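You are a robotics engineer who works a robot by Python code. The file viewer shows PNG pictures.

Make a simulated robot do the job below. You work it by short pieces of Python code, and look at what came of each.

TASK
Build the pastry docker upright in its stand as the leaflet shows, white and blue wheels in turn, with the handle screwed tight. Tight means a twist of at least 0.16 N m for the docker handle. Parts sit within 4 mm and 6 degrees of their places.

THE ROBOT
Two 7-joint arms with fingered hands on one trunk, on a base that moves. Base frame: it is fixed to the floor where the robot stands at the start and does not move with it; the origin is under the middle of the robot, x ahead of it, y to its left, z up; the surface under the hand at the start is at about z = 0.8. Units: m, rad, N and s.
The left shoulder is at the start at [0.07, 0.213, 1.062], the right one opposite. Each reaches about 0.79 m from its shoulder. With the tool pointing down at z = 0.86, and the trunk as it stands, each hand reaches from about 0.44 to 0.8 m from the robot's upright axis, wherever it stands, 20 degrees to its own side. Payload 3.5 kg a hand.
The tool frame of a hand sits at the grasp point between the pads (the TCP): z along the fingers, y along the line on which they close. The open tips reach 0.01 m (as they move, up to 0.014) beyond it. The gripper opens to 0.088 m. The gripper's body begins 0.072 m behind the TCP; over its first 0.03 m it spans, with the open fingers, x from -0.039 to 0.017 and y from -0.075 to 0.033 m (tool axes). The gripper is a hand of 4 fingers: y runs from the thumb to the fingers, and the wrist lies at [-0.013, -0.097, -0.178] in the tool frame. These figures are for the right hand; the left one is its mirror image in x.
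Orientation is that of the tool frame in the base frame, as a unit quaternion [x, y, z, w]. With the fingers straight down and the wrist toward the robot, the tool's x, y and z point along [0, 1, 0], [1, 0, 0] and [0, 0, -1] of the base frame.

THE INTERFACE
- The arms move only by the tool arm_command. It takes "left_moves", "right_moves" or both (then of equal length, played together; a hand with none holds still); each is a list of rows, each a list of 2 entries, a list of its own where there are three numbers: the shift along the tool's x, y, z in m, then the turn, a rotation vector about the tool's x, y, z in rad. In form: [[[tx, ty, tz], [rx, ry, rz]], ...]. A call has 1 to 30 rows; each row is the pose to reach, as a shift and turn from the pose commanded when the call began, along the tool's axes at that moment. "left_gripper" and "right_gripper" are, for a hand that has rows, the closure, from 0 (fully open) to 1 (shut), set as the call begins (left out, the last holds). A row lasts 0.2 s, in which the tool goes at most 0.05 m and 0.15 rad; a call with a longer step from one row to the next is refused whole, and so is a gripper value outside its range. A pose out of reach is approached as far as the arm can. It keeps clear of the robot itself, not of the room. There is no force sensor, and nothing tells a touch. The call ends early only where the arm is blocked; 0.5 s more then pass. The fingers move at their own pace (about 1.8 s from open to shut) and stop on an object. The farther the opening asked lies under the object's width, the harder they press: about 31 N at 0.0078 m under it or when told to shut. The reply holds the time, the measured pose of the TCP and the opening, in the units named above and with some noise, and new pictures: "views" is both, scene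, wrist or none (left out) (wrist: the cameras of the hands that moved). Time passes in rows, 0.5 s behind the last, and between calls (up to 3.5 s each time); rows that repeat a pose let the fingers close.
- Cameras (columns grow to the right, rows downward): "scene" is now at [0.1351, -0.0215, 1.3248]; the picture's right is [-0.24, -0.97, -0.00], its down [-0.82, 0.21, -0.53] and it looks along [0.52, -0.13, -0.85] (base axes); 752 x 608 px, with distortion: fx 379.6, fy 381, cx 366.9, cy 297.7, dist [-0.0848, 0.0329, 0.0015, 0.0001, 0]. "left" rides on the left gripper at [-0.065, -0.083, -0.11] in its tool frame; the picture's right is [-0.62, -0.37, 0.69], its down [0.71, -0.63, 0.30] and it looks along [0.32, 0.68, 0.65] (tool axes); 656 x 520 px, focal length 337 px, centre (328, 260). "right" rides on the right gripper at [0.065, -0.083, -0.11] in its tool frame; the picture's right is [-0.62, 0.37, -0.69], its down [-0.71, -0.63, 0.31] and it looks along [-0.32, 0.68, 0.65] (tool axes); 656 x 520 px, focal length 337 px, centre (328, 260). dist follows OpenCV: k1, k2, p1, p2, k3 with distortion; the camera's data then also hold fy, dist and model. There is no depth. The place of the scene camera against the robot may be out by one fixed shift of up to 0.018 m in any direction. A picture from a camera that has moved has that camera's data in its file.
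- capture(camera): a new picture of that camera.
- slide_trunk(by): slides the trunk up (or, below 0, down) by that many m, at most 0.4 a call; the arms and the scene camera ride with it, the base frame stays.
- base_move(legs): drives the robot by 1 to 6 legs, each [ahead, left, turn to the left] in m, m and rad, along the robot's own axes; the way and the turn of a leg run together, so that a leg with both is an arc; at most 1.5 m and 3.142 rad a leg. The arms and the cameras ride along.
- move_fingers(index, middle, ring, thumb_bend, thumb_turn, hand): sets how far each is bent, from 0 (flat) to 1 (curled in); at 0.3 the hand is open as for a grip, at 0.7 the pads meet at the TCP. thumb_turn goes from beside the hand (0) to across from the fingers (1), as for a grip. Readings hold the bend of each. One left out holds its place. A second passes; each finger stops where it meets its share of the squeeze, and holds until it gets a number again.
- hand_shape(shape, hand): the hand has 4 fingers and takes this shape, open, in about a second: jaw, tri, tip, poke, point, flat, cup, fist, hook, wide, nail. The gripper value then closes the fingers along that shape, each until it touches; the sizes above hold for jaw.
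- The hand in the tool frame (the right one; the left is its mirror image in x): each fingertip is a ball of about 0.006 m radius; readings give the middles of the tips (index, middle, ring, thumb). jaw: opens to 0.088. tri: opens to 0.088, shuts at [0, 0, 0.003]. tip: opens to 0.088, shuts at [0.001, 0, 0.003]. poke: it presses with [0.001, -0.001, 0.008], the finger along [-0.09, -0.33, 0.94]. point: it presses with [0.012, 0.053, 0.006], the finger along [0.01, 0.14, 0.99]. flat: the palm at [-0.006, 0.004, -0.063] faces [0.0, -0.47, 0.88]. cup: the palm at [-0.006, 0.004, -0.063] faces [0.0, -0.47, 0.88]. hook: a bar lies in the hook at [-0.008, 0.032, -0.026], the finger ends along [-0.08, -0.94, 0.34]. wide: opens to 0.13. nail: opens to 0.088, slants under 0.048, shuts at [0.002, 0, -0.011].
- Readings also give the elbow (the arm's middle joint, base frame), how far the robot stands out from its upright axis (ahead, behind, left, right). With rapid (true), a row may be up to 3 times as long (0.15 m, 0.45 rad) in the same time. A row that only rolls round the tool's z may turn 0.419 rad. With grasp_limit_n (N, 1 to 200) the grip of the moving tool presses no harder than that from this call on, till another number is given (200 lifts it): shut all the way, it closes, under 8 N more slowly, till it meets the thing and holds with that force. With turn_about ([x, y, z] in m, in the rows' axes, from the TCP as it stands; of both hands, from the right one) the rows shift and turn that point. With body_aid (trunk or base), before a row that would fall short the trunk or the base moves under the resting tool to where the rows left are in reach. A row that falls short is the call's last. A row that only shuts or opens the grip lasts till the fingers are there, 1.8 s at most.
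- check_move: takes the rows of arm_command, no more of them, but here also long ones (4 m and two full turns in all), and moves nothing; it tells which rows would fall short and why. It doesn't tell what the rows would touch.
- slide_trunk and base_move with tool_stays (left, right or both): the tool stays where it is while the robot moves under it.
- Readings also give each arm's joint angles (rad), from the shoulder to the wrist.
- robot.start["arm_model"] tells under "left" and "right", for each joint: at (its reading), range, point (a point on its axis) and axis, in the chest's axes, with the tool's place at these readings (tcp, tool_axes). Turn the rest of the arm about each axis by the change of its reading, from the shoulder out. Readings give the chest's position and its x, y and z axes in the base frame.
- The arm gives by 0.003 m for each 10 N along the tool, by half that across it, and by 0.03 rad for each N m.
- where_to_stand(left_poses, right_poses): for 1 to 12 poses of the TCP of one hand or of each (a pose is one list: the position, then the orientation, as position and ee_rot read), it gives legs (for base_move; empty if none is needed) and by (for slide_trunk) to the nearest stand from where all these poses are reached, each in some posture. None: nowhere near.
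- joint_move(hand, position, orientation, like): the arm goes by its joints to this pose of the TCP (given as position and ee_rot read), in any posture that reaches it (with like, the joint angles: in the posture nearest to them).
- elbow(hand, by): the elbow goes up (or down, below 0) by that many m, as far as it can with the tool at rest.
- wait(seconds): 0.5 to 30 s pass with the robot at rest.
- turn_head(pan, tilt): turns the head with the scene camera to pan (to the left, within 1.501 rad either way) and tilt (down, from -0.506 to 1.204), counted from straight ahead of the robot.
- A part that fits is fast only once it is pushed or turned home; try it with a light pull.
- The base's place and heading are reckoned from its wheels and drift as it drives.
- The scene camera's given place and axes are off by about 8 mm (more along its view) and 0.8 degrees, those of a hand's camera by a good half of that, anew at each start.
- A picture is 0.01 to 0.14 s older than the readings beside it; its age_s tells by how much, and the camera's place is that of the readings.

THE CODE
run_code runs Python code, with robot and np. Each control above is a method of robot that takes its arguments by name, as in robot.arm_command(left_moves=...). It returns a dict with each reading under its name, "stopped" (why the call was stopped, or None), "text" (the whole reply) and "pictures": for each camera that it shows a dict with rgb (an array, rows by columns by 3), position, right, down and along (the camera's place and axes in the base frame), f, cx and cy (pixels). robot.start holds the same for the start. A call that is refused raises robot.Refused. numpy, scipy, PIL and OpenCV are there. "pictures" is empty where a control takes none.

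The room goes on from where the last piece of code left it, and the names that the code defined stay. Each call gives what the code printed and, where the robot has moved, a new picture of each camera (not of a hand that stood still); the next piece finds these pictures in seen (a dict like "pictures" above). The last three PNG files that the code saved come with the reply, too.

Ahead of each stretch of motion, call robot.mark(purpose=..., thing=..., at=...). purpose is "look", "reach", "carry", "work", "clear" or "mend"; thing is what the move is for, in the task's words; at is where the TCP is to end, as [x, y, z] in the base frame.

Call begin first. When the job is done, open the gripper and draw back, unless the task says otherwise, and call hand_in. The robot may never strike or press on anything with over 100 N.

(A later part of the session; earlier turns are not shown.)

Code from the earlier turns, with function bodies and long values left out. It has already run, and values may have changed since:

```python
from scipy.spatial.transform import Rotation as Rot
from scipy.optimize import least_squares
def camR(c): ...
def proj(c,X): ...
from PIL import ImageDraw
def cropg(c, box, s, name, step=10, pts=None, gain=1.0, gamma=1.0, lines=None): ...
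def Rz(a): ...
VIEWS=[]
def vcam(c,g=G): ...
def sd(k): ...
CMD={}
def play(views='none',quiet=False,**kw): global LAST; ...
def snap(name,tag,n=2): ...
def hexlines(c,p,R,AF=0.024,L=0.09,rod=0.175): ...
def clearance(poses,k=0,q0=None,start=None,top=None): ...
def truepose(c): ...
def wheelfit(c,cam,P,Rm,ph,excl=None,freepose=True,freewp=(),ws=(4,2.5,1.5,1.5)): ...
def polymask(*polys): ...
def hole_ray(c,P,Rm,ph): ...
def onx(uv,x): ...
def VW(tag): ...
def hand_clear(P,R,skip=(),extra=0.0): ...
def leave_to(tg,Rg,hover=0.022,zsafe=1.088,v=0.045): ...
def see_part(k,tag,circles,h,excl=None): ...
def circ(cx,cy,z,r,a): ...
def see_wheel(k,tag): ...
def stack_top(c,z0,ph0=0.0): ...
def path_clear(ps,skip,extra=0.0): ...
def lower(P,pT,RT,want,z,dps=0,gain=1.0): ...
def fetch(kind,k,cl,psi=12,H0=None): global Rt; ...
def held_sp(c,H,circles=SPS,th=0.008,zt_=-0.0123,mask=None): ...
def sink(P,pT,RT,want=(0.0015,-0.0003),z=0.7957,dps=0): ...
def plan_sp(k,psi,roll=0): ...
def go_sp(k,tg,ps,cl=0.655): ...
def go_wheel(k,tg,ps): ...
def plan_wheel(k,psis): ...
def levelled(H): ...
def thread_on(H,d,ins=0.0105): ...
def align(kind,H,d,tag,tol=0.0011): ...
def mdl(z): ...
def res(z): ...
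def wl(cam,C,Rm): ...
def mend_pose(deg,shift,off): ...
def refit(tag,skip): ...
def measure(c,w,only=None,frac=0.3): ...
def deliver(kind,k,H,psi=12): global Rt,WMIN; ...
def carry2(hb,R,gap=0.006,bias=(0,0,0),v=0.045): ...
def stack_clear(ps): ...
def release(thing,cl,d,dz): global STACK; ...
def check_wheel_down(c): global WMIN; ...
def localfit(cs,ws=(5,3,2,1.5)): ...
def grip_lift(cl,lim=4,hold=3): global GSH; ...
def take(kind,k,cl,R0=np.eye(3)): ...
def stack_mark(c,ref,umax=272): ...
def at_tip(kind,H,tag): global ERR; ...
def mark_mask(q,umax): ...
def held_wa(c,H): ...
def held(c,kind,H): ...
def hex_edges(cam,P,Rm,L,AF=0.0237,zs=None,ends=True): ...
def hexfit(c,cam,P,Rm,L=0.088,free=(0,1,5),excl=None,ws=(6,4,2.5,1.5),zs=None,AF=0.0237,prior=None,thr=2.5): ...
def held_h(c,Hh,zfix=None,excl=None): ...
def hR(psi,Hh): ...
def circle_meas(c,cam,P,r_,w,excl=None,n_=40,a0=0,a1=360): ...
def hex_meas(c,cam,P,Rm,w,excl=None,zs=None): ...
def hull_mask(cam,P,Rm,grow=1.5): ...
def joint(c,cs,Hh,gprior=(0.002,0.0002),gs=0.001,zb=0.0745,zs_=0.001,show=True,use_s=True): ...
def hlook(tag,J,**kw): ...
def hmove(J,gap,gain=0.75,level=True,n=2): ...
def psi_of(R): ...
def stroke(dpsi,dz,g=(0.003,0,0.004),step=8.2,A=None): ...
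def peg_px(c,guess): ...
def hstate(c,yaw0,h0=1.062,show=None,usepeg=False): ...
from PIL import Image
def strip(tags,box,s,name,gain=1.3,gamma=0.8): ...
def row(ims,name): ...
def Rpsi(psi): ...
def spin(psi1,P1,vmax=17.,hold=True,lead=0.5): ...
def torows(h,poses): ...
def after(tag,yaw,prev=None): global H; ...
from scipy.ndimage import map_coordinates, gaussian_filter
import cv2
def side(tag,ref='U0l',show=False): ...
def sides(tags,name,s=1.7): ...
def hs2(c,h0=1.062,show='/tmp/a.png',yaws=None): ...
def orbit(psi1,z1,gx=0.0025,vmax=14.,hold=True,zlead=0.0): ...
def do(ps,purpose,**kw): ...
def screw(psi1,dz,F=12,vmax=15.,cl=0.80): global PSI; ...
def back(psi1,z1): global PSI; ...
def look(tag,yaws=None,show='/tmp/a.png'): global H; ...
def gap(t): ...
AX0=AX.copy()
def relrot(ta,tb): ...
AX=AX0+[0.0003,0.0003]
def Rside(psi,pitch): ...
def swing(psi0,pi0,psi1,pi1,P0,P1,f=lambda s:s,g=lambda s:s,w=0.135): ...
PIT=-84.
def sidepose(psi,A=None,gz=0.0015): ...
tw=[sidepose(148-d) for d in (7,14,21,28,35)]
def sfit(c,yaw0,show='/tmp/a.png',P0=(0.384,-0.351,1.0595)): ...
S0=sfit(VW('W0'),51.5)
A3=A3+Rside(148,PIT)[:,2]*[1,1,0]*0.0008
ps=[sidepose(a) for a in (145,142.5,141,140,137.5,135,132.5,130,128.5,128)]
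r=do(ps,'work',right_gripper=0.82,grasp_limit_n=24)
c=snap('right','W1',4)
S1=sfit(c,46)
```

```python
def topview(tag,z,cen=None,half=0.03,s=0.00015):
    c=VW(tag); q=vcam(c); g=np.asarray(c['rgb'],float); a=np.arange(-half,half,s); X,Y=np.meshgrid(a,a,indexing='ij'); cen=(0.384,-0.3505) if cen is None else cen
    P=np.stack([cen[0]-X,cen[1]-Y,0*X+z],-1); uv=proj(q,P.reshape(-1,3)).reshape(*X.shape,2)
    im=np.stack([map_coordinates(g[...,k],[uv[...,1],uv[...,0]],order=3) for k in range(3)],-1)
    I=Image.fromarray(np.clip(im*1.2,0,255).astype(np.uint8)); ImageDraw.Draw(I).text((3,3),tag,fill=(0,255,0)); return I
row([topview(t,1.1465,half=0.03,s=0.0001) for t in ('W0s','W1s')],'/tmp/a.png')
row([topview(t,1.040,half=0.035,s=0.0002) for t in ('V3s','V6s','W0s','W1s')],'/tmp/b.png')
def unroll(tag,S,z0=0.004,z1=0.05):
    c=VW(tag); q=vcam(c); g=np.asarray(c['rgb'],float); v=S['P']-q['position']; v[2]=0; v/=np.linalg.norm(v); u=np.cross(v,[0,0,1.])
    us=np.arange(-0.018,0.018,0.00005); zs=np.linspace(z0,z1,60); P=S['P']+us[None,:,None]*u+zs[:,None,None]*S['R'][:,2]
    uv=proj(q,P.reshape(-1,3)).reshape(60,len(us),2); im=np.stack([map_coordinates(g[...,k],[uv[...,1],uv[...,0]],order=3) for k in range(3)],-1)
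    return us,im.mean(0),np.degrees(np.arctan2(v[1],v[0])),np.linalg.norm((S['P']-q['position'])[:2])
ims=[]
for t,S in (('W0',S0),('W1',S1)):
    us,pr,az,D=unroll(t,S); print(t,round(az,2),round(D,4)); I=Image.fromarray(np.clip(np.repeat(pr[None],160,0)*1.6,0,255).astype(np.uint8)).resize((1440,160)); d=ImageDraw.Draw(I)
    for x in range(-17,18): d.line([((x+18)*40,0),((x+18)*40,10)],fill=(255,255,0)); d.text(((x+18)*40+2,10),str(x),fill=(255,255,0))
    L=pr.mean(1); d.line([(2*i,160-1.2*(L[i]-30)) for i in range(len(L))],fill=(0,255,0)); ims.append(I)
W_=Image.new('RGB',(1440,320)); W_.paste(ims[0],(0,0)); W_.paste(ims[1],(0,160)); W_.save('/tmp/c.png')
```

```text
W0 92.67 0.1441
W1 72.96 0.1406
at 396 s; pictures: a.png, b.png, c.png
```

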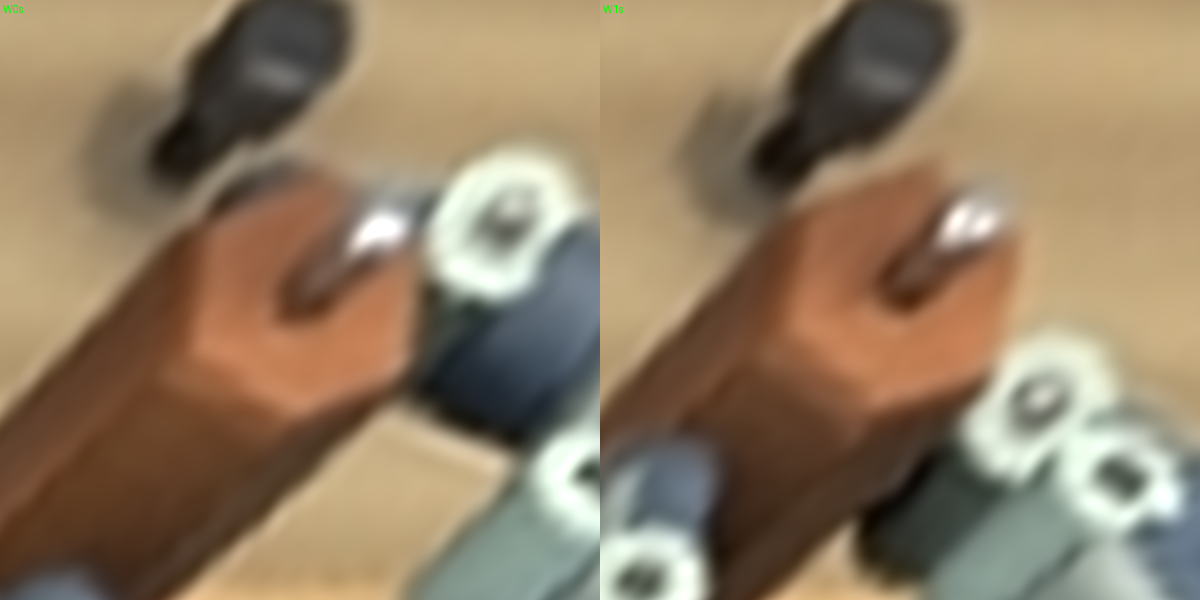

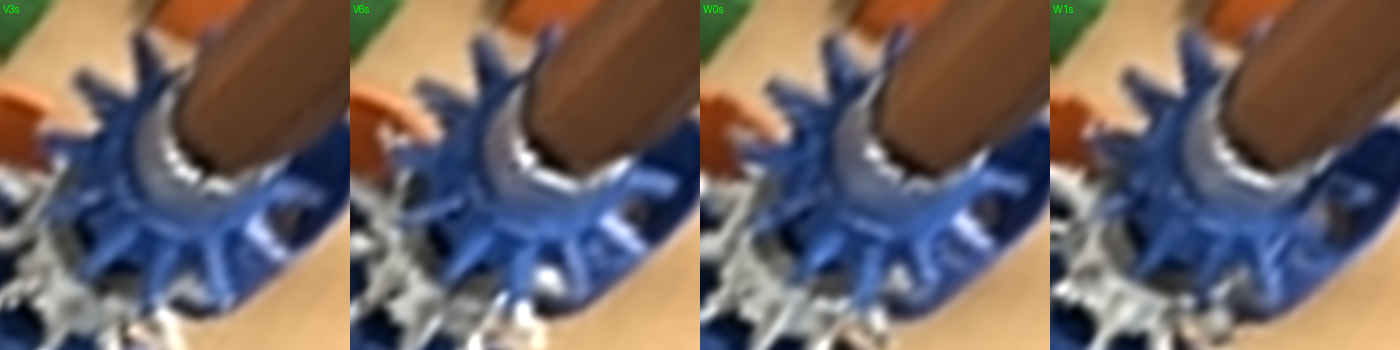

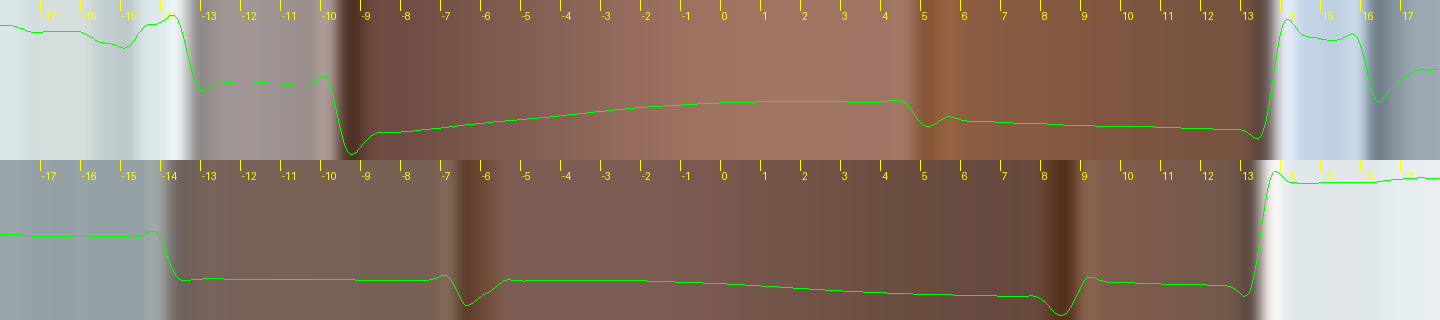

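```python
def syaw(tag,S):
    us,pr,az,D=unroll(tag,S); us=us*1000; L=gaussian_filter(pr,(3,0)); D*=1000; R_=13.75
    e=np.linalg.norm(np.gradient(L,axis=0),axis=1); sl=[us[m][np.argmax(e[m])] for m in ((us<-12.3)&(us>-15),(us>12.3)&(us<15))]
    lum=L.mean(1); d2=gaussian_filter(lum,14)-gaussian_filter(lum,4); m=(us>sl[0]+1.3)&(us<sl[1]-1.3); from scipy.signal import find_peaks
    pk,_=find_peaks(np.where(m,np.abs(d2)*(d2>0),0),distance=80); pk=pk[np.argsort(-d2[pk])][:2]; b=np.sort(us[pk])
    def pred(z):
        al=np.radians(z[0]+np.arange(-150,151,60)); u=R_*np.sin(al)*D/(D-R_*np.cos(al))+z[1]
        return np.r_[u.min()-sl[0],u.max()-sl[1],[u[1:5][np.argmin(np.abs(u[1:5]-x))]-x for x in b]]
    o=min((least_squares(pred,[a,0]) for a in range(-30,30,10)),key=lambda o:o.cost); yaw=(az+180+o.x[0]+30)%60
    print(' ',tag,'silh',np.round(sl,2),'bevels',np.round(b,2),'yaw',round(yaw,1),'res',np.round(o.fun,2)); return yaw
syaw('W0',S0); syaw('W1',S1)
ps=[sidepose(a) for a in (127,124.5,122,119.5,118.3,118)]
r=do(ps,'work',right_gripper=0.86,grasp_limit_n=31); print(r['right_bend'],r['right_fingertips'])
c=snap('right','W2',4); cs=snap('scene','W2s',3)
S2=sfit(c,47); syaw('W2',S2)
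strip(['W1s','W2s'],(425,130,545,325),4.5,'/tmp/b.png')
```

```text
W0 silh [-13.35  13.8 ] bevels [-9.2  5.2] yaw 53.3 res [ 0.02  0.01 -0.19  0.15]
  W1 silh [-13.85  13.5 ] bevels [-6.25  8.5 ] yaw 48.4 res [-0.02  0.01 -0.09  0.1 ]
right t 397.9 at [ 0.3833 -0.3499  1.1273] err mm [0.4 0.3 1.1] rot mrad [-3.  1.  9.] w 0.0168 q [2.773, 1.114, -0.274, 1.794, -0.967, -0.916, -2.731] elb [0.031, -0.5028, 1.2777] chest z 1.1757
[0.62, 0.62, 1.0, 0.61, 1.0] [[0.0084, 0.0148, 0.0034], [-0.0073, 0.0149, 0.0021], [-0.0213, -0.0032, -0.0547], [0.0003, -0.0153, 0.0029]]
 psi 118.5 bottom [ 0.3855 -0.3498  1.0596] yaw 41.7 lean [ 0.5 -0.2] | axis in tool (y,z) [-0.5  3. ] ahead of flat -13.2 e 0.12 67
  W2 silh [-13.8  13.4] bevels [-5.7   8.85] yaw 40.6 res [-0.05  0.02 -0.14  0.17]
at 398 s; pictures: scene, right, a.png, b.png
```

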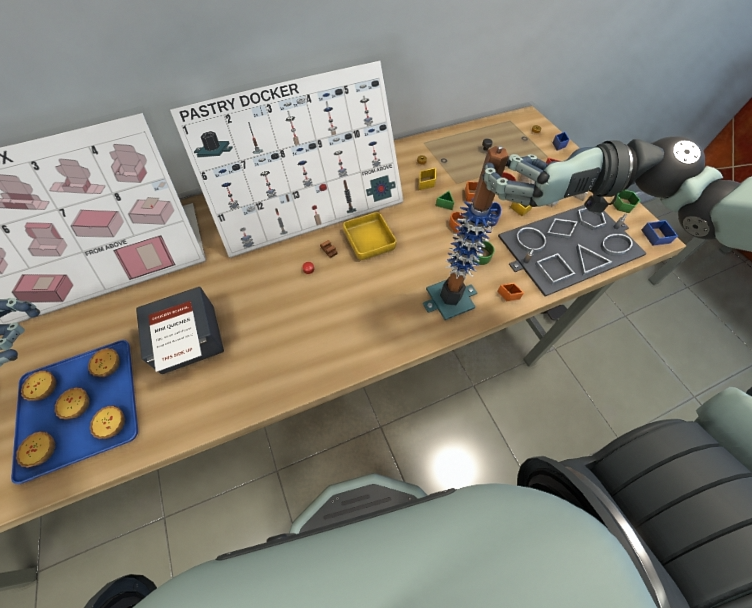

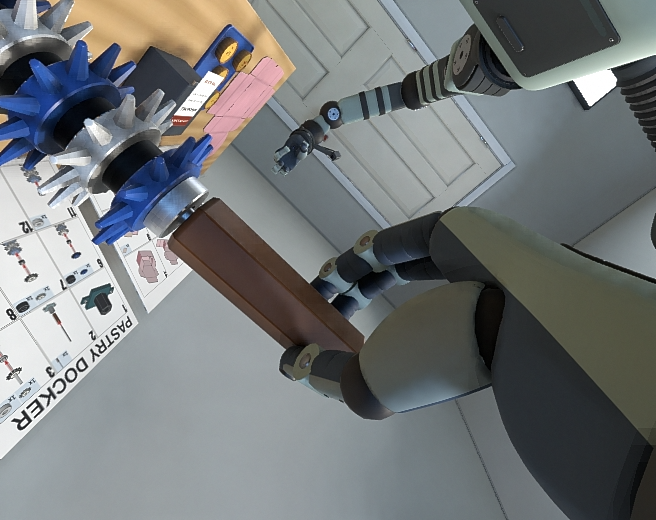

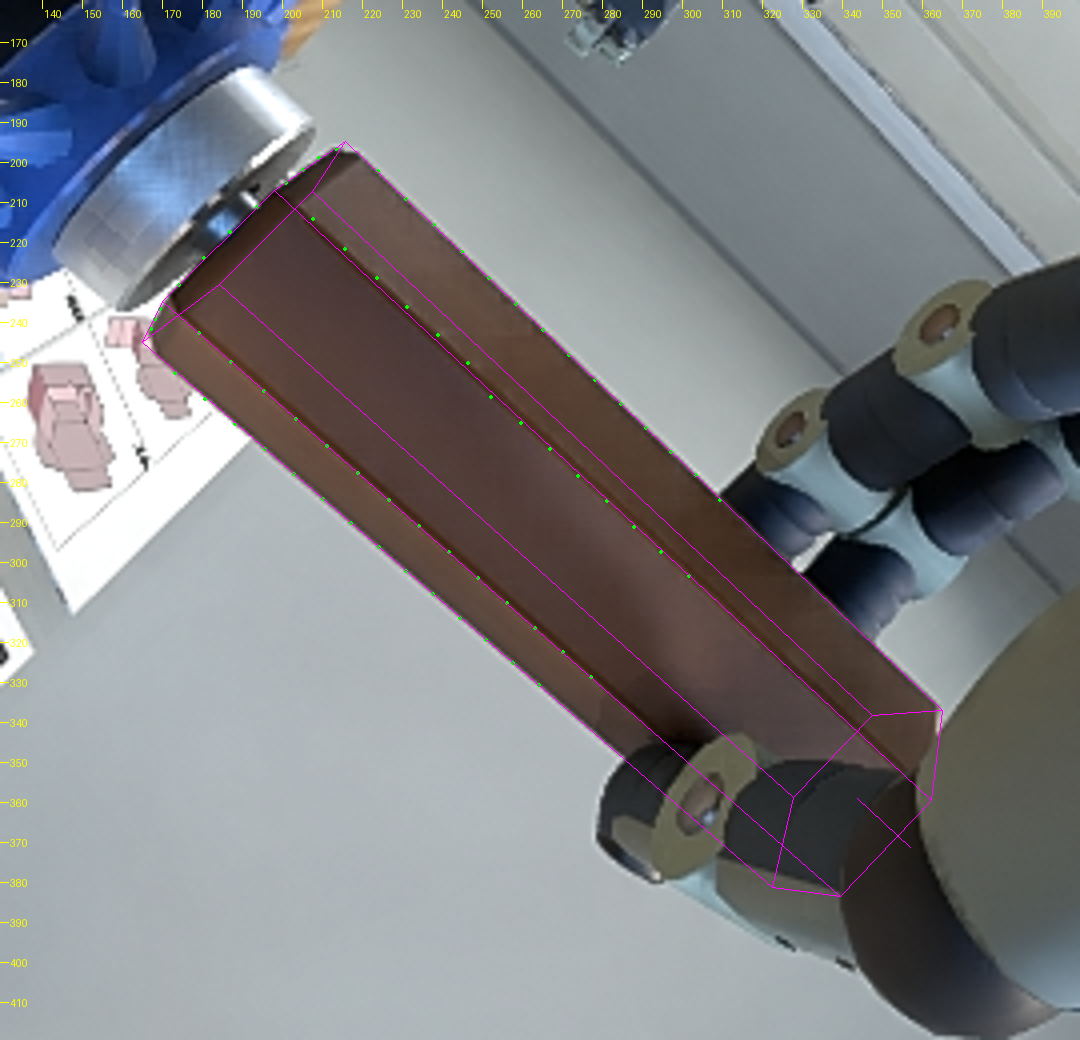

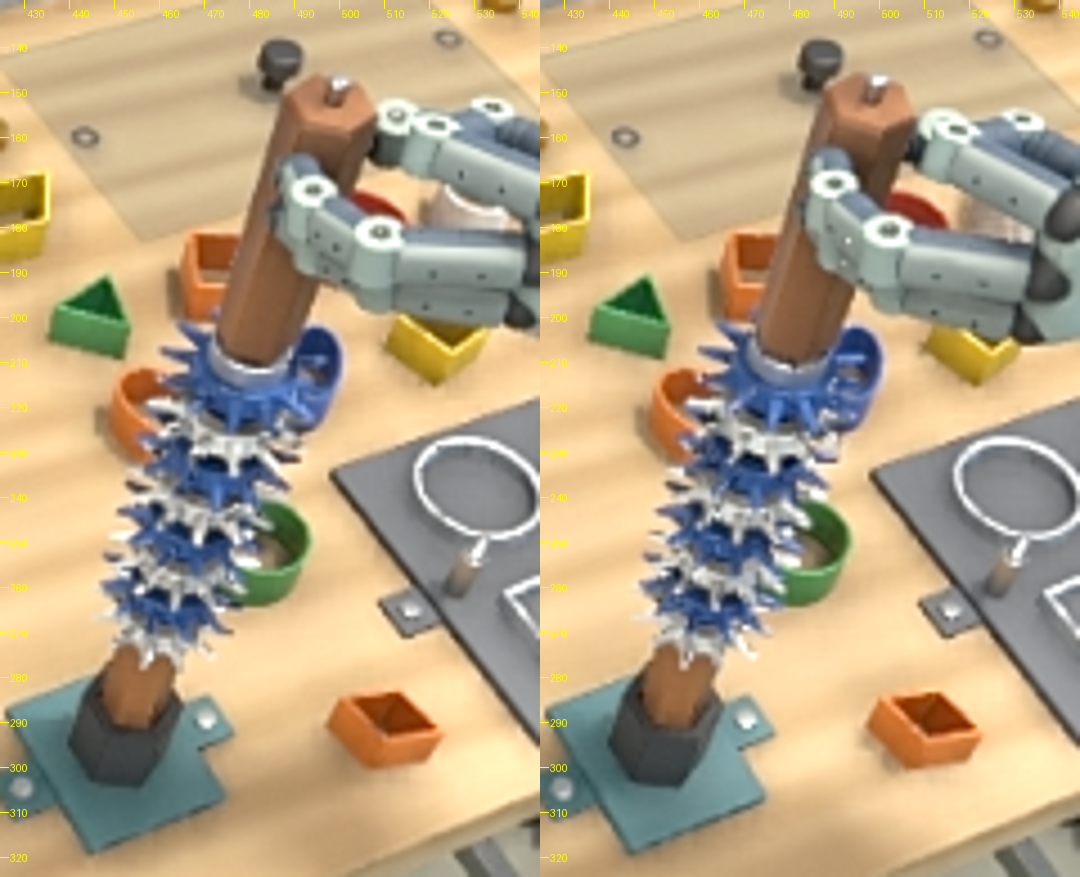

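```python
ps=[sidepose(a) for a in (116.8,114.5,112.6,112)]
r=do(ps,'work'); print(r['right_bend'],r['right_fingertips'])
c=snap('right','W3',5); cs=snap('scene','W3s',3)
S3=sfit(c,36,show=None); syaw('W3',S3)
robot.mark(purpose='clear',thing='docker handle',at=[float(x) for x in CMD['right'][0]])
r=play(right=[CMD['right']],right_gripper=0.5); print(r['right_bend'],r['right_fingertips'])
c=snap('right','W4',5); cs=snap('scene','W4s',3)
S4=sfit(c,36); syaw('W4',S4)
def relrot2(ta,tb):
    a,b=VW(ta),VW(tb); ga=np.clip(a['rgb'].mean(2),0,255).astype(np.uint8); gb=np.clip(b['rgb'].mean(2),0,255).astype(np.uint8)
    m=np.zeros(ga.shape,np.uint8); m[255:460,:150]=1; m[:110,200:330]=1; m[:200,370:470]=1; m[110:200,380:560]=1
    p=cv2.goodFeaturesToTrack(ga,400,0.01,5,mask=m); p2,st,_=cv2.calcOpticalFlowPyrLK(ga,gb,p,None,winSize=(15,15),maxLevel=2)
    p,p2=p[st[:,0]==1,0],p2[st[:,0]==1,0]; q=vcam(a); Rc=camR(q)
    d=np.c_[(p-[q['cx'],q['cy']])/q['f'],np.ones(len(p))]@Rc.T; d/=np.linalg.norm(d,axis=1)[:,None]
    s=np.where(p[:,0]<160,0.55,np.where(p[:,0]<335,0.8,2.5)); X=q['position']+d*s[:,None]
    def res(z):
        R=Rot.from_rotvec(z[:3]).as_matrix()@Rc; Y=(X-q['position']-z[3:])@R
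        return np.r_[(Y[:,:2]/Y[:,2:]*q['f']+[q['cx'],q['cy']]-p2).ravel(),0.1*z[3:]/0.001]
    o=least_squares(res,np.zeros(6),loss='cauchy',f_scale=0.15,x_scale=1e-3)
    print(ta,'->',tb,'n',len(p),'rot mrad',np.round(1000*o.x[:3],2),'shift mm',np.round(1000*o.x[3:],2),'e',round(np.median(np.abs(o.fun)),3)); return o.x
relrot2('W3','W4')
strip(['W2s','W4s'],(425,130,545,325),4.5,'/tmp/b.png')
```

```text
right t 399.2 at [ 0.3829 -0.3495  1.126 ] err mm [ 0.1  0.6 -0.2] rot mrad [-2.  0. 10.] w 0.0173 q [2.782, 0.988, -0.435, 1.874, -1.108, -0.737, -2.747] elb [0.0415, -0.4918, 1.3118] chest z 1.1763
[0.62, 0.62, 1.0, 0.61, 1.0] [[0.0084, 0.0148, 0.0034], [-0.0079, 0.0147, 0.0019], [-0.0213, -0.0032, -0.0547], [0.0003, -0.0153, 0.0029]]
 psi 112.42 bottom [ 0.386  -0.3502  1.058 ] yaw 36.3 lean [0.5 0.1] | axis in tool (y,z) [-0.3  3.1] ahead of flat -13.8 e 0.1 67
  W3 silh [-13.8   13.35] bevels [-5.5  9. ] yaw 35.4 res [-0.05  0.01 -0.14  0.18]
right t 400.6 at [ 0.3834 -0.3494  1.1266] err mm [0.6 0.7 0.4] rot mrad [-2.  2. -1.] w 0.0439 q [2.786, 0.984, -0.44, 1.88, -1.105, -0.726, -2.752] elb [0.0412, -0.4908, 1.3101] chest z 1.1756
[0.5, 0.5, 0.96, 0.5, 1.0] [[0.008, 0.0277, 0.0028], [-0.0075, 0.0276, 0.0034], [-0.0218, -0.0057, -0.0482], [0.0, -0.0291, 0.0025]]
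 psi 111.86 bottom [ 0.3829 -0.3499  1.0592] yaw 37.8 lean [0.2 0.2] | axis in tool (y,z) [ 1.4 -0.1] ahead of flat -15.9 e 0.06 55
  W4 silh [-13.8   13.35] bevels [-5.45  9.15] yaw 36.4 res [-0.04  0.01 -0.1   0.12]
W3 -> W4 n 242 rot mrad [-0.35  0.94 -8.26] shift mm [ 0.55  0.18 -0.12] e 0.04
at 401 s; pictures: scene, right, a.png, b.png
```

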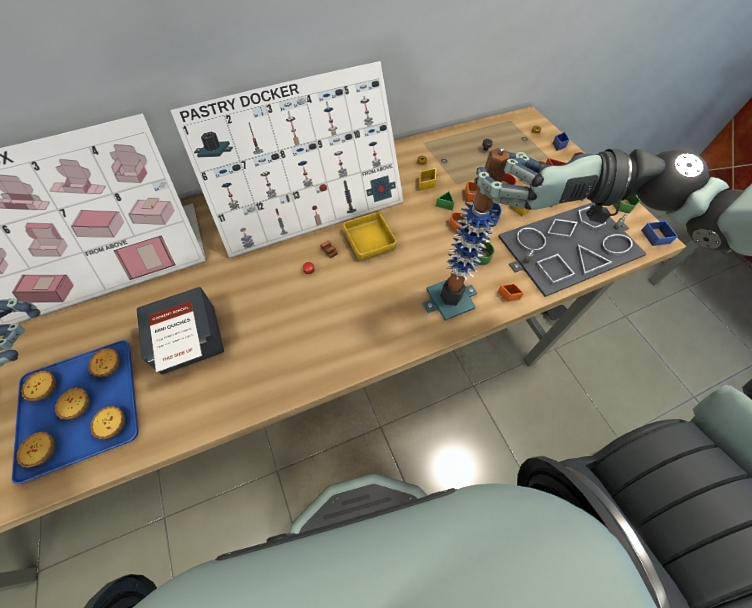

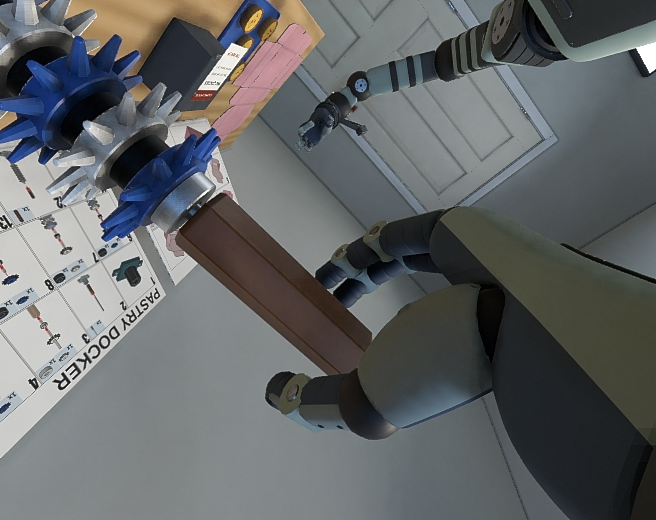

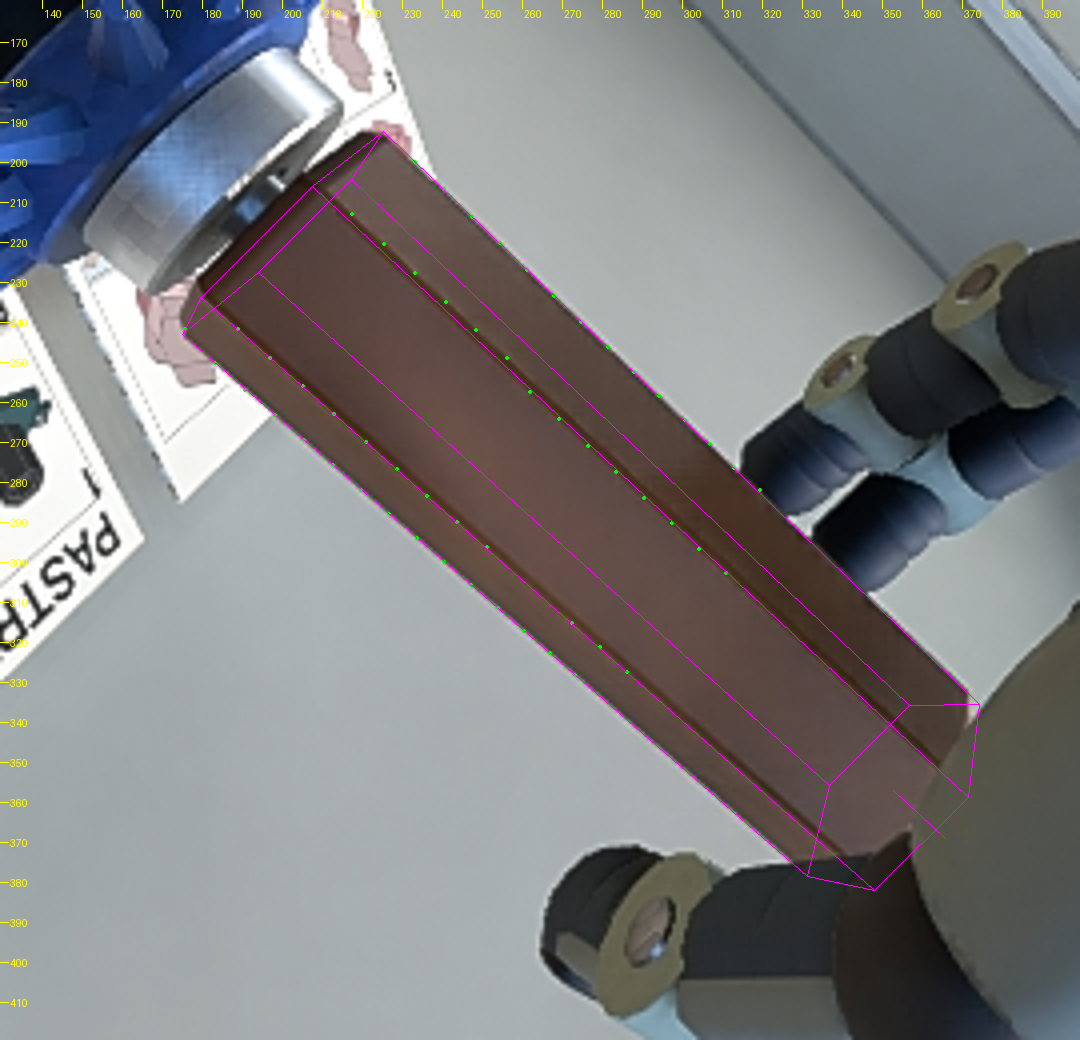

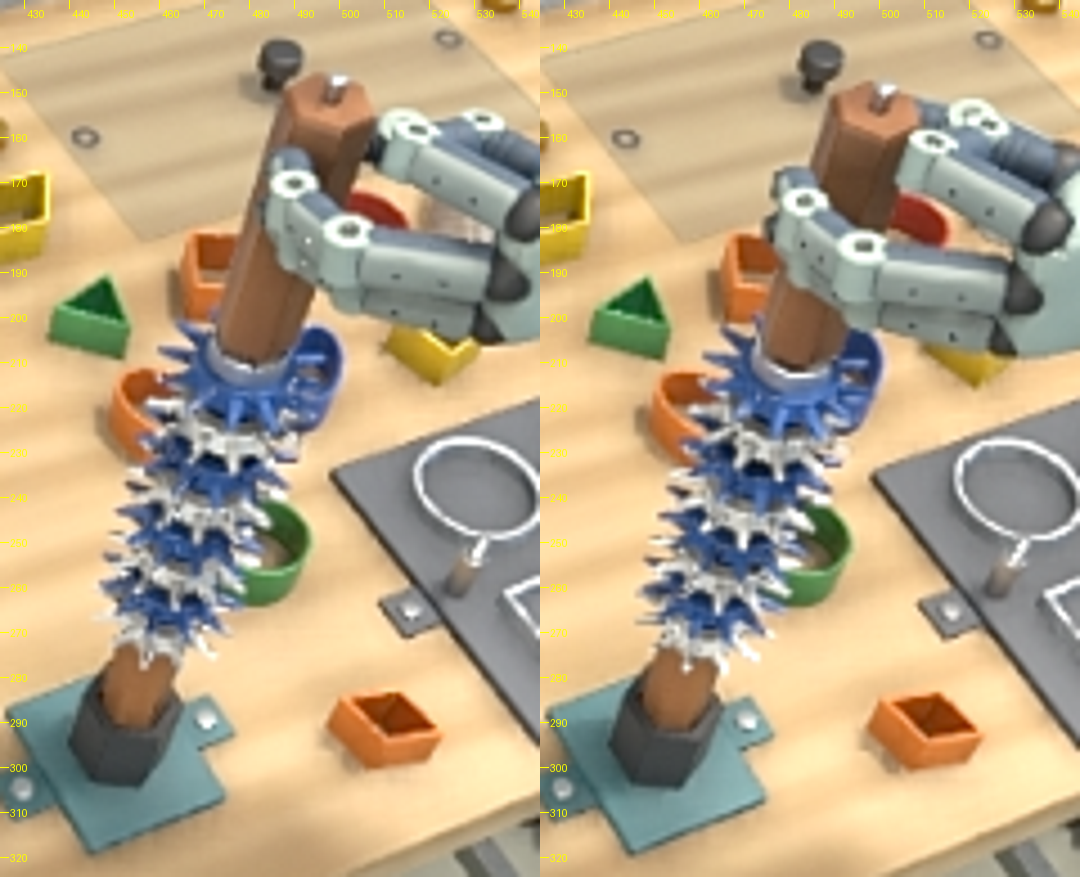

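```python
R4=CMD['right'][1]; A3=CMD['right'][0]+R4@np.array([0,0.0011,0.0004]); A3[2]=1.126; print(A3)
ps=[sidepose(a,gz=0.0023) for a in (116,123,128,129.5)]
r=do(ps,'reach')
c=snap('right','W5',3); S5=sfit(c,37,show=None); syaw('W5',S5)
```

```text
[ 0.3828 -0.3489  1.126 ]
right t 402.6 at [ 0.3797 -0.3503  1.1262] err mm [-1.3  0.1 -0. ] rot mrad [-3.  4. -2.] w 0.0444 q [2.405, 1.15, 0.098, 1.552, -1.21, -1.143, -2.473] elb [0.0641, -0.5099, 1.245] chest z 1.1748
 psi 129.48 bottom [ 0.3833 -0.3475  1.0604] yaw 34.9 lean [-0.4 -1.2] | axis in tool (y,z) [-0.5  2.3] ahead of flat 4.6 e 0.2 65
  W5 silh [-13.45  13.85] bevels [-8.8  5.7] yaw 36.6 res [ 0.03  0.   -0.19  0.16]
at 403 s; pictures: scene, right
```

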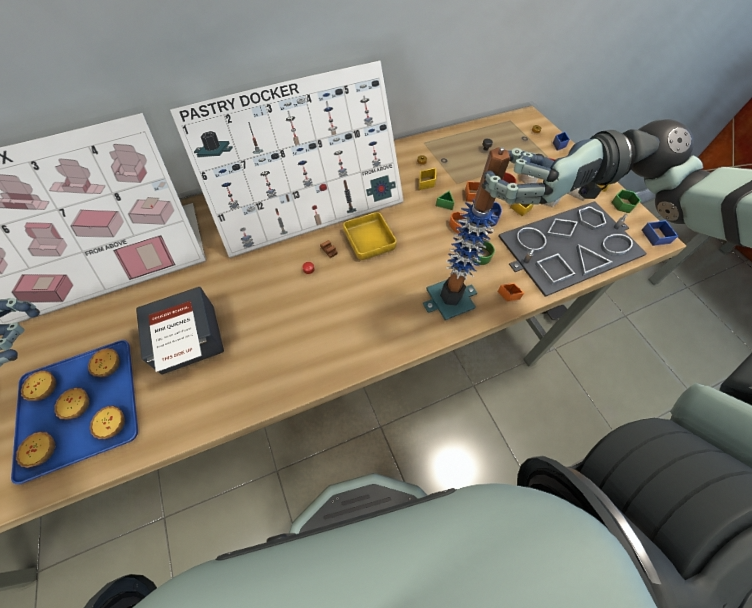

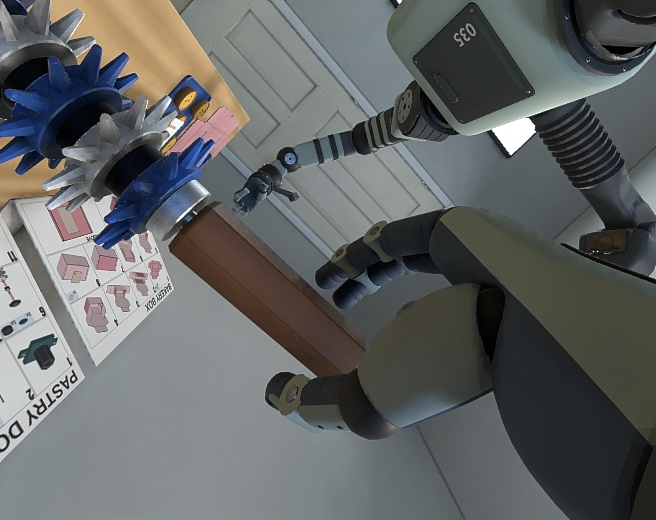

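```python
ps=[CMD['right']]+[sidepose(a,gz=0.0023) for a in (128,125,121.5,118,114.5,111,108.5,107.5)]
r=do(ps,'work',right_gripper=0.86,grasp_limit_n=31); print(r['right_bend'],r['right_fingertips'])
c=snap('right','W6',5); cs=snap('scene','W6s',3)
S6=sfit(c,29,show='/tmp/a.png'); y6=syaw('W6',S6)
robot.mark(purpose='clear',thing='docker handle',at=[float(x) for x in CMD['right'][0]])
r=play(right=[CMD['right']],right_gripper=0.5); print(r['right_bend'],r['right_fingertips'])
c=snap('right','W7',5); cs=snap('scene','W7s',4)
S7=sfit(c,y6+1,show=None); syaw('W7',S7); relrot2('W6','W7')
strip(['W4s','W6s','W7s'],(425,130,525,325),4.5,'/tmp/b.png')
```

```text
right t 406.1 at [ 0.38   -0.3487  1.1273] err mm [-0.6  0.9  1.1] rot mrad [ 1.  1. 15.] w 0.0172 q [2.78, 0.89, -0.545, 1.953, -1.203, -0.613, -2.773] elb [0.05, -0.479, 1.3302] chest z 1.1772
[0.64, 0.64, 1.0, 0.6, 1.0] [[0.0068, 0.0138, 0.0027], [-0.0071, 0.0138, 0.0022], [-0.0207, -0.0038, -0.0552], [-0.0001, -0.0183, 0.0037]]
 psi 108.18 bottom [ 0.3832 -0.3502  1.0595] yaw 34.6 lean [-0.3 -0.4] | axis in tool (y,z) [-2.3  2.4] ahead of flat -16.4 e 0.12 67
  W6 silh [-13.7   13.15] bevels [-4.6   9.65] yaw 34.0 res [-0.07  0.   -0.15  0.22]
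right t 407.4 at [ 0.3788 -0.3495  1.1277] err mm [-1.8  0.1  1.5] rot mrad [-1.  2.  2.] w 0.043 q [2.787, 0.885, -0.553, 1.962, -1.201, -0.599, -2.779] elb [0.0487, -0.4758, 1.3329] chest z 1.1772
[0.5, 0.5, 0.97, 0.5, 1.0] [[0.008, 0.0283, 0.0036], [-0.0077, 0.0276, 0.003], [-0.0213, -0.0055, -0.0495], [0.0004, -0.0295, 0.0029]]
 psi 107.51 bottom [ 0.3748 -0.3631  1.0622] yaw 31.1 lean [0.2 0.5] | axis in tool (y,z) [-11.6  -9. ] ahead of flat -13.6 e 0.08 47
  W7 silh [-13.8  13.3] bevels [-5.6  9.3] yaw 29.4 res [-0.06  0.04 -0.03  0.06]
W6 -> W7 n 242 rot mrad [ -1.11   0.01 -12.04] shift mm [-0.88 -0.29  0.76] e 0.064
at 407 s; pictures: scene, right, a.png, b.png
```

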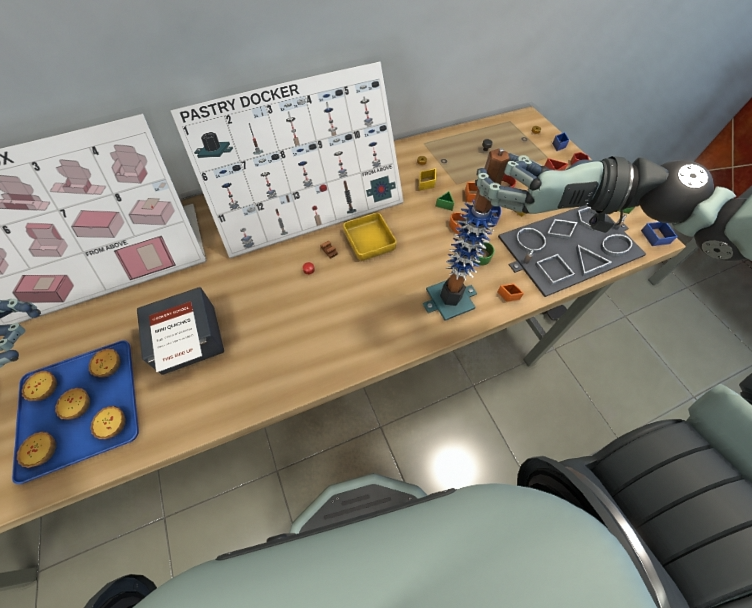

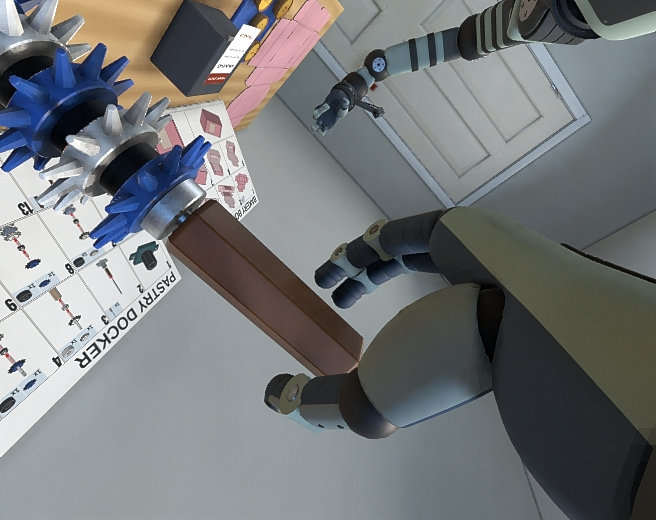

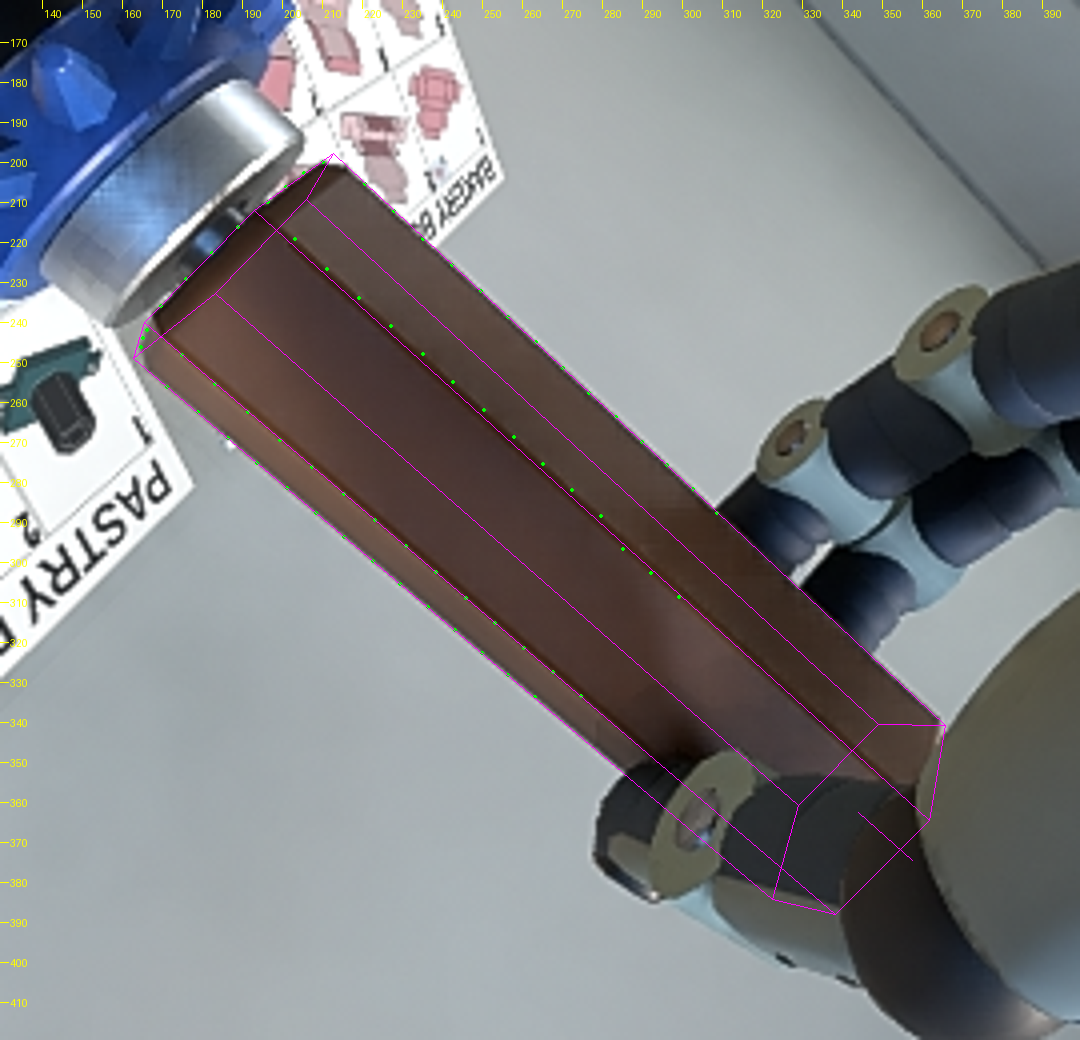

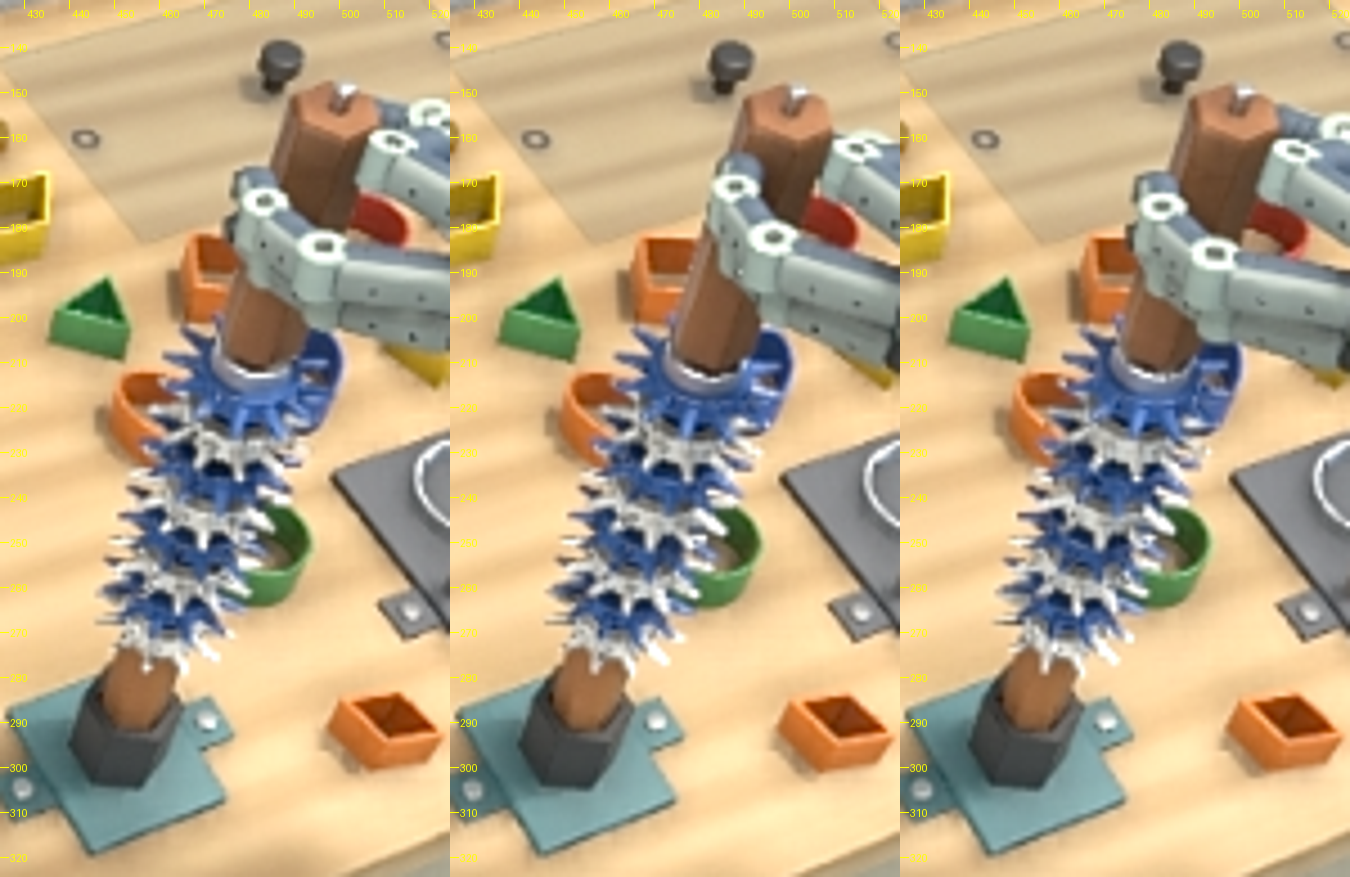

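```python
S7=sfit(VW('W7'),35,show=None,P0=(0.3828,-0.3497,1.0595)); syaw('W7',S7)
CAP=np.array([0.561,-0.110,0.809]); out=[]
for i,v in enumerate(VIEWS):
    if i<52 or v['name']!='right': continue
    q=vcam(v); x=CAP-q['position']; z=x@q['along']
    if z<=0: continue
    u=proj(q,CAP)
    if 25<u[0]<630 and 25<u[1]<495:
        p=np.asarray(v['rgb'])[int(u[1])-2:int(u[1])+3,int(u[0])-2:int(u[0])+3].mean((0,1))
        if p[0]>1.6*p[1]: out.append((round(float(z),3),i,v['tag'],np.round(u).astype(int).tolist(),round(float(np.degrees(np.arcsin(-x[2]/np.linalg.norm(x))))),round(float(np.degrees(np.arctan2(x[1],x[0]))))))
out.sort(); print(out[:30]); print(len(out))
ims=[]
for o in out[:4]:
    u=o[3]; h=int(0.022*337/o[0]); ims.append(cropg(VIEWS[o[1]],(u[0]-h,u[1]-h,u[0]+h,u[1]+h),360/(2*h),None,gain=1.3,step=20))
row(ims,'/tmp/a.png')
```

```text
psi 107.51 bottom [ 0.3841 -0.3485  1.0605] yaw 35.9 lean [-0.3 -0.3] | axis in tool (y,z) [-1.1  3.5] ahead of flat -18.3 e 0.11 68
  W7 silh [-13.65  13.  ] bevels [-4.4  9.9] yaw 34.7 res [-0.11  0.04 -0.08  0.15]
[(0.12, 141, 'Rs4c', [214, 173], 47, -46), (0.121, 140, 'Rs4b', [220, 179], 47, -48), (0.13, 142, 'Gs4', [198, 196], 52, -47), (0.134, 139, 'Rs4', [180, 203], 54, -45), (0.135, 89, 'Rs5b', [230, 94], 38, -2), (0.141, 90, 'Rs5c', [212, 112], 41, -1), (0.141, 91, 'Rs5d', [212, 112], 41, -1), (0.149, 88, 'Rs5', [204, 128], 44, -2), (0.171, 211, 'Rh2', [162, 287], 66, -28), (0.178, 212, 'Gh', [147, 293], 68, -27), (0.188, 155, 'Rs1b', [472, 424], 25, -40), (0.19, 114, 'Rw3a', [269, 26], 27, 9), (0.191, 122, 'Gs3', [368, 249], 33, -27), (0.193, 116, 'Gw3', [275, 32], 27, 8), (0.195, 156, 'Gs1', [453, 424], 28, -40), (0.198, 120, 'Rs3', [344, 257], 38, -26), (0.199, 113, 'Rw3', [263, 50], 30, 8), (0.206, 210, 'Rh1', [130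, 305], 70, -27), (0.221, 127, 'Rb4b', [380, 140], 24, -10), (0.229, 128, 'Gb4', [367, 148], 26, -10), (0.238, 126, 'Rb4', [350, 159], 29, -9), (0.274, 69, 'w5near', [347, 39], 20, 20), (0.274, 70, 'w5grip', [352, 42], 19, 19), (0.274, 71, 'w5grip2', [354, 41], 19, 19), (0.276, 72, 'w5grip3', [352, 44], 20, 19), (0.276, 73, 'w5grip4', [352, 43], 20, 19), (0.287, 78, 'Rn4', [398, 66], 16, 21), (0.287, 79, 'Rn5', [399, 67], 16, 20), (0.291, 97, 'Rb3b', [447, 171], 17, -2), (0.293, 81, 'Rn7', [389, 76], 18, 20)]
127
at 407 s; pictures: a.png
```

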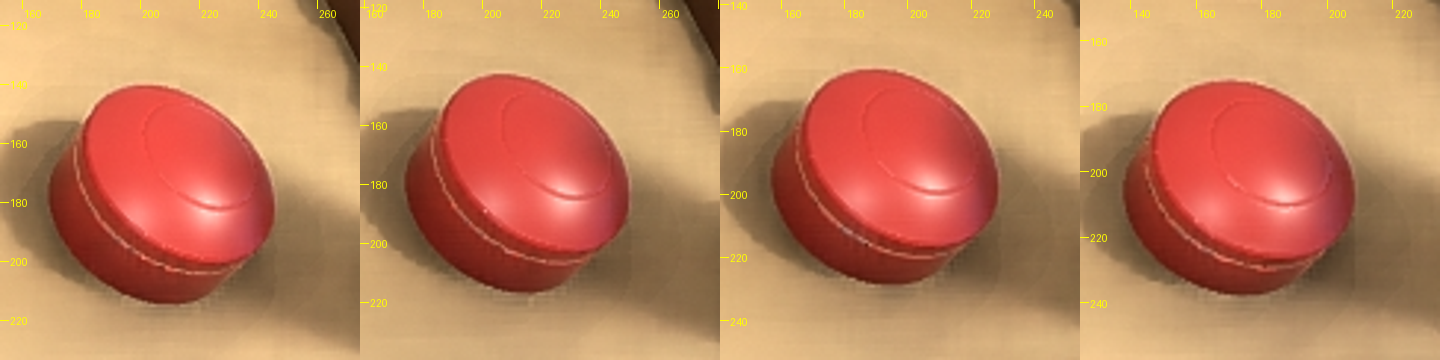

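```python
def redmask(c,u,h,up=4):
    u=np.round(u).astype(int); g=np.asarray(c['rgb'],np.float32)[max(0,u[1]-h):u[1]+h,max(0,u[0]-h):u[0]+h]; o=np.array([max(0,u[0]-h),max(0,u[1]-h)])
    G=cv2.resize(g,None,fx=up,fy=up,interpolation=cv2.INTER_CUBIC); red=(G[...,0]-2*G[...,1]+G[...,2])/(G.sum(2)/3+25)
    m=(red>0.5*np.percentile(red[red>0.3],40)).astype(np.uint8); n,lab,st,_=cv2.connectedComponentsWithStats(m); k=1+np.argmax(st[1:,4])
    cn=max(cv2.findContours((lab==k).astype(np.uint8),cv2.RETR_EXTERNAL,cv2.CHAIN_APPROX_NONE)[0],key=len)[:,0]
    return (cn+0.5)/up-0.5+o
DIRS=np.stack([np.cos(np.linspace(0,2*np.pi,48,endpoint=False)),np.sin(np.linspace(0,2*np.pi,48,endpoint=False))],1); AN=np.linspace(0,2*np.pi,90,endpoint=False)
def cappts(sh): return np.vstack([np.c_[r_*np.cos(AN),r_*np.sin(AN),np.full(90,z_)] for r_,z_ in ((sh[0],0),(sh[0],sh[1]),(sh[2],sh[3]))])
obs=[]
for o in out[:22]:
    v=VIEWS[o[1]]
    if o[2] in('Gs3','Rs1b','Gs1','Rs3'): continue
    q=vcam(v); cn=redmask(v,np.array(o[3]),int(0.022*337/o[0])); obs.append((o[2],q,(cn@DIRS.T).max(0)))
def res(z):
    sh=z[:4]; P=np.r_[z[4:6],0.801]; out_=[]
    for j,(t,q,s) in enumerate(obs): out_.append((proj(q,cappts(sh)+P+z[6+3*j:9+3*j])@DIRS.T).max(0)-s); out_.append(0.5*z[6+3*j:9+3*j]/0.001)
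    return np.concatenate(out_)
o=least_squares(res,np.r_[0.012,0.011,0.007,0.015,0.561,-0.110,np.zeros(3*len(obs))],loss='cauchy',f_scale=0.5,x_scale=0.001)
print(np.round(1000*o.x[:6],2),np.median(np.abs(o.fun))); print([(t[0],np.round(1000*o.x[6+3*j:9+3*j],1).tolist()) for j,t in enumerate(obs)])
SH=o.x[:4].copy(); CAP=np.r_[o.x[4:6],0.801]
ims=[]
for j in (0,4,8):
    t,q,s=obs[j]; P=CAP+o.x[6+3*j:9+3*j]; u=proj(q,P+[0,0,0.008]).astype(int); pp=proj(q,cappts(SH)+P)
    ims.append(cropg(VW(t),(u[0]-50,u[1]-50,u[0]+50,u[1]+50),4.6,None,gain=1.3,step=20,lines=[pp[:90],pp[90:180],pp[180:]]))
row(ims,'/tmp/a.png')
for t in ('V1','V3','V6'):
    v=VW(t); q=vcam(v); u=proj(q,CAP+[0,0,0.007]); cn=redmask(v,u,16); pp=proj(q,cappts(SH)+CAP); print(t,np.round((cn.max(0)+cn.min(0))/2-(pp.max(0)+pp.min(0))/2,2))
```

```text
[  11.48   11.39    7.13   14.98  561.85 -109.19] 0.1234237355525174
[('Rs4c', [-1.7, 0.4, -0.4]), ('Rs4b', [-0.6, 0.9, 0.3]), ('Gs4', [0.1, 0.4, 1.5]), ('Rs4', [-0.7, 0.7, 0.1]), ('Rs5b', [-0.9, -0.5, 0.6]), ('Rs5c', [0.2, -1.7, 0.8]), ('Rs5d', [0.2, -1.7, 0.8]), ('Rs5', [-1.0, -0.4, 1.2]), ('Rh2', [-0.1, 0.5, 3.2]), ('Gh', [-0.8, -0.4, 3.3]), ('Rw3a', [0.5, -0.2, -0.3]), ('Gw3', [-0.4, 0.1, -0.1]), ('Rw3', [0.2, -0.3, 0.1]), ('Rh1', [0.6, -0.6, 3.1]), ('Rb4b', [1.2, 0.0, -0.5]), ('Gb4', [0.9, 0.2, -0.1]), ('Rb4', [1.2, -0.0, -0.6]), ('w5near', [3.3, 0.9, -1.3])]
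V1 [-0.26  0.12]
Traceback (most recent call last):
  File "code210", line 27, in <module>
    v=VW(t); q=vcam(v); u=proj(q,CAP+[0,0,0.007]); cn=redmask(v,u,16); pp=proj(q,cappts(SH)+CAP); print(t,np.round((cn.max(0)+cn.min(0))/2-(pp.max(0)+pp.min(0))/2,2))
                                                      ~~~~~~~^^^^^^^^
  File "code210", line 4, in redmask
    m=(red>0.5*np.percentile(red[red>0.3],40)).astype(np.uint8); n,lab,st,_=cv2.connectedComponentsWithStats(m); k=1+np.argmax(st[1:,4])
               ~~~~~~~~~~~~~^^^^^^^^^^^^^^^^^
IndexError: index -1 is out of bounds for axis 0 with size 0
at 407 s; pictures: a.png
```

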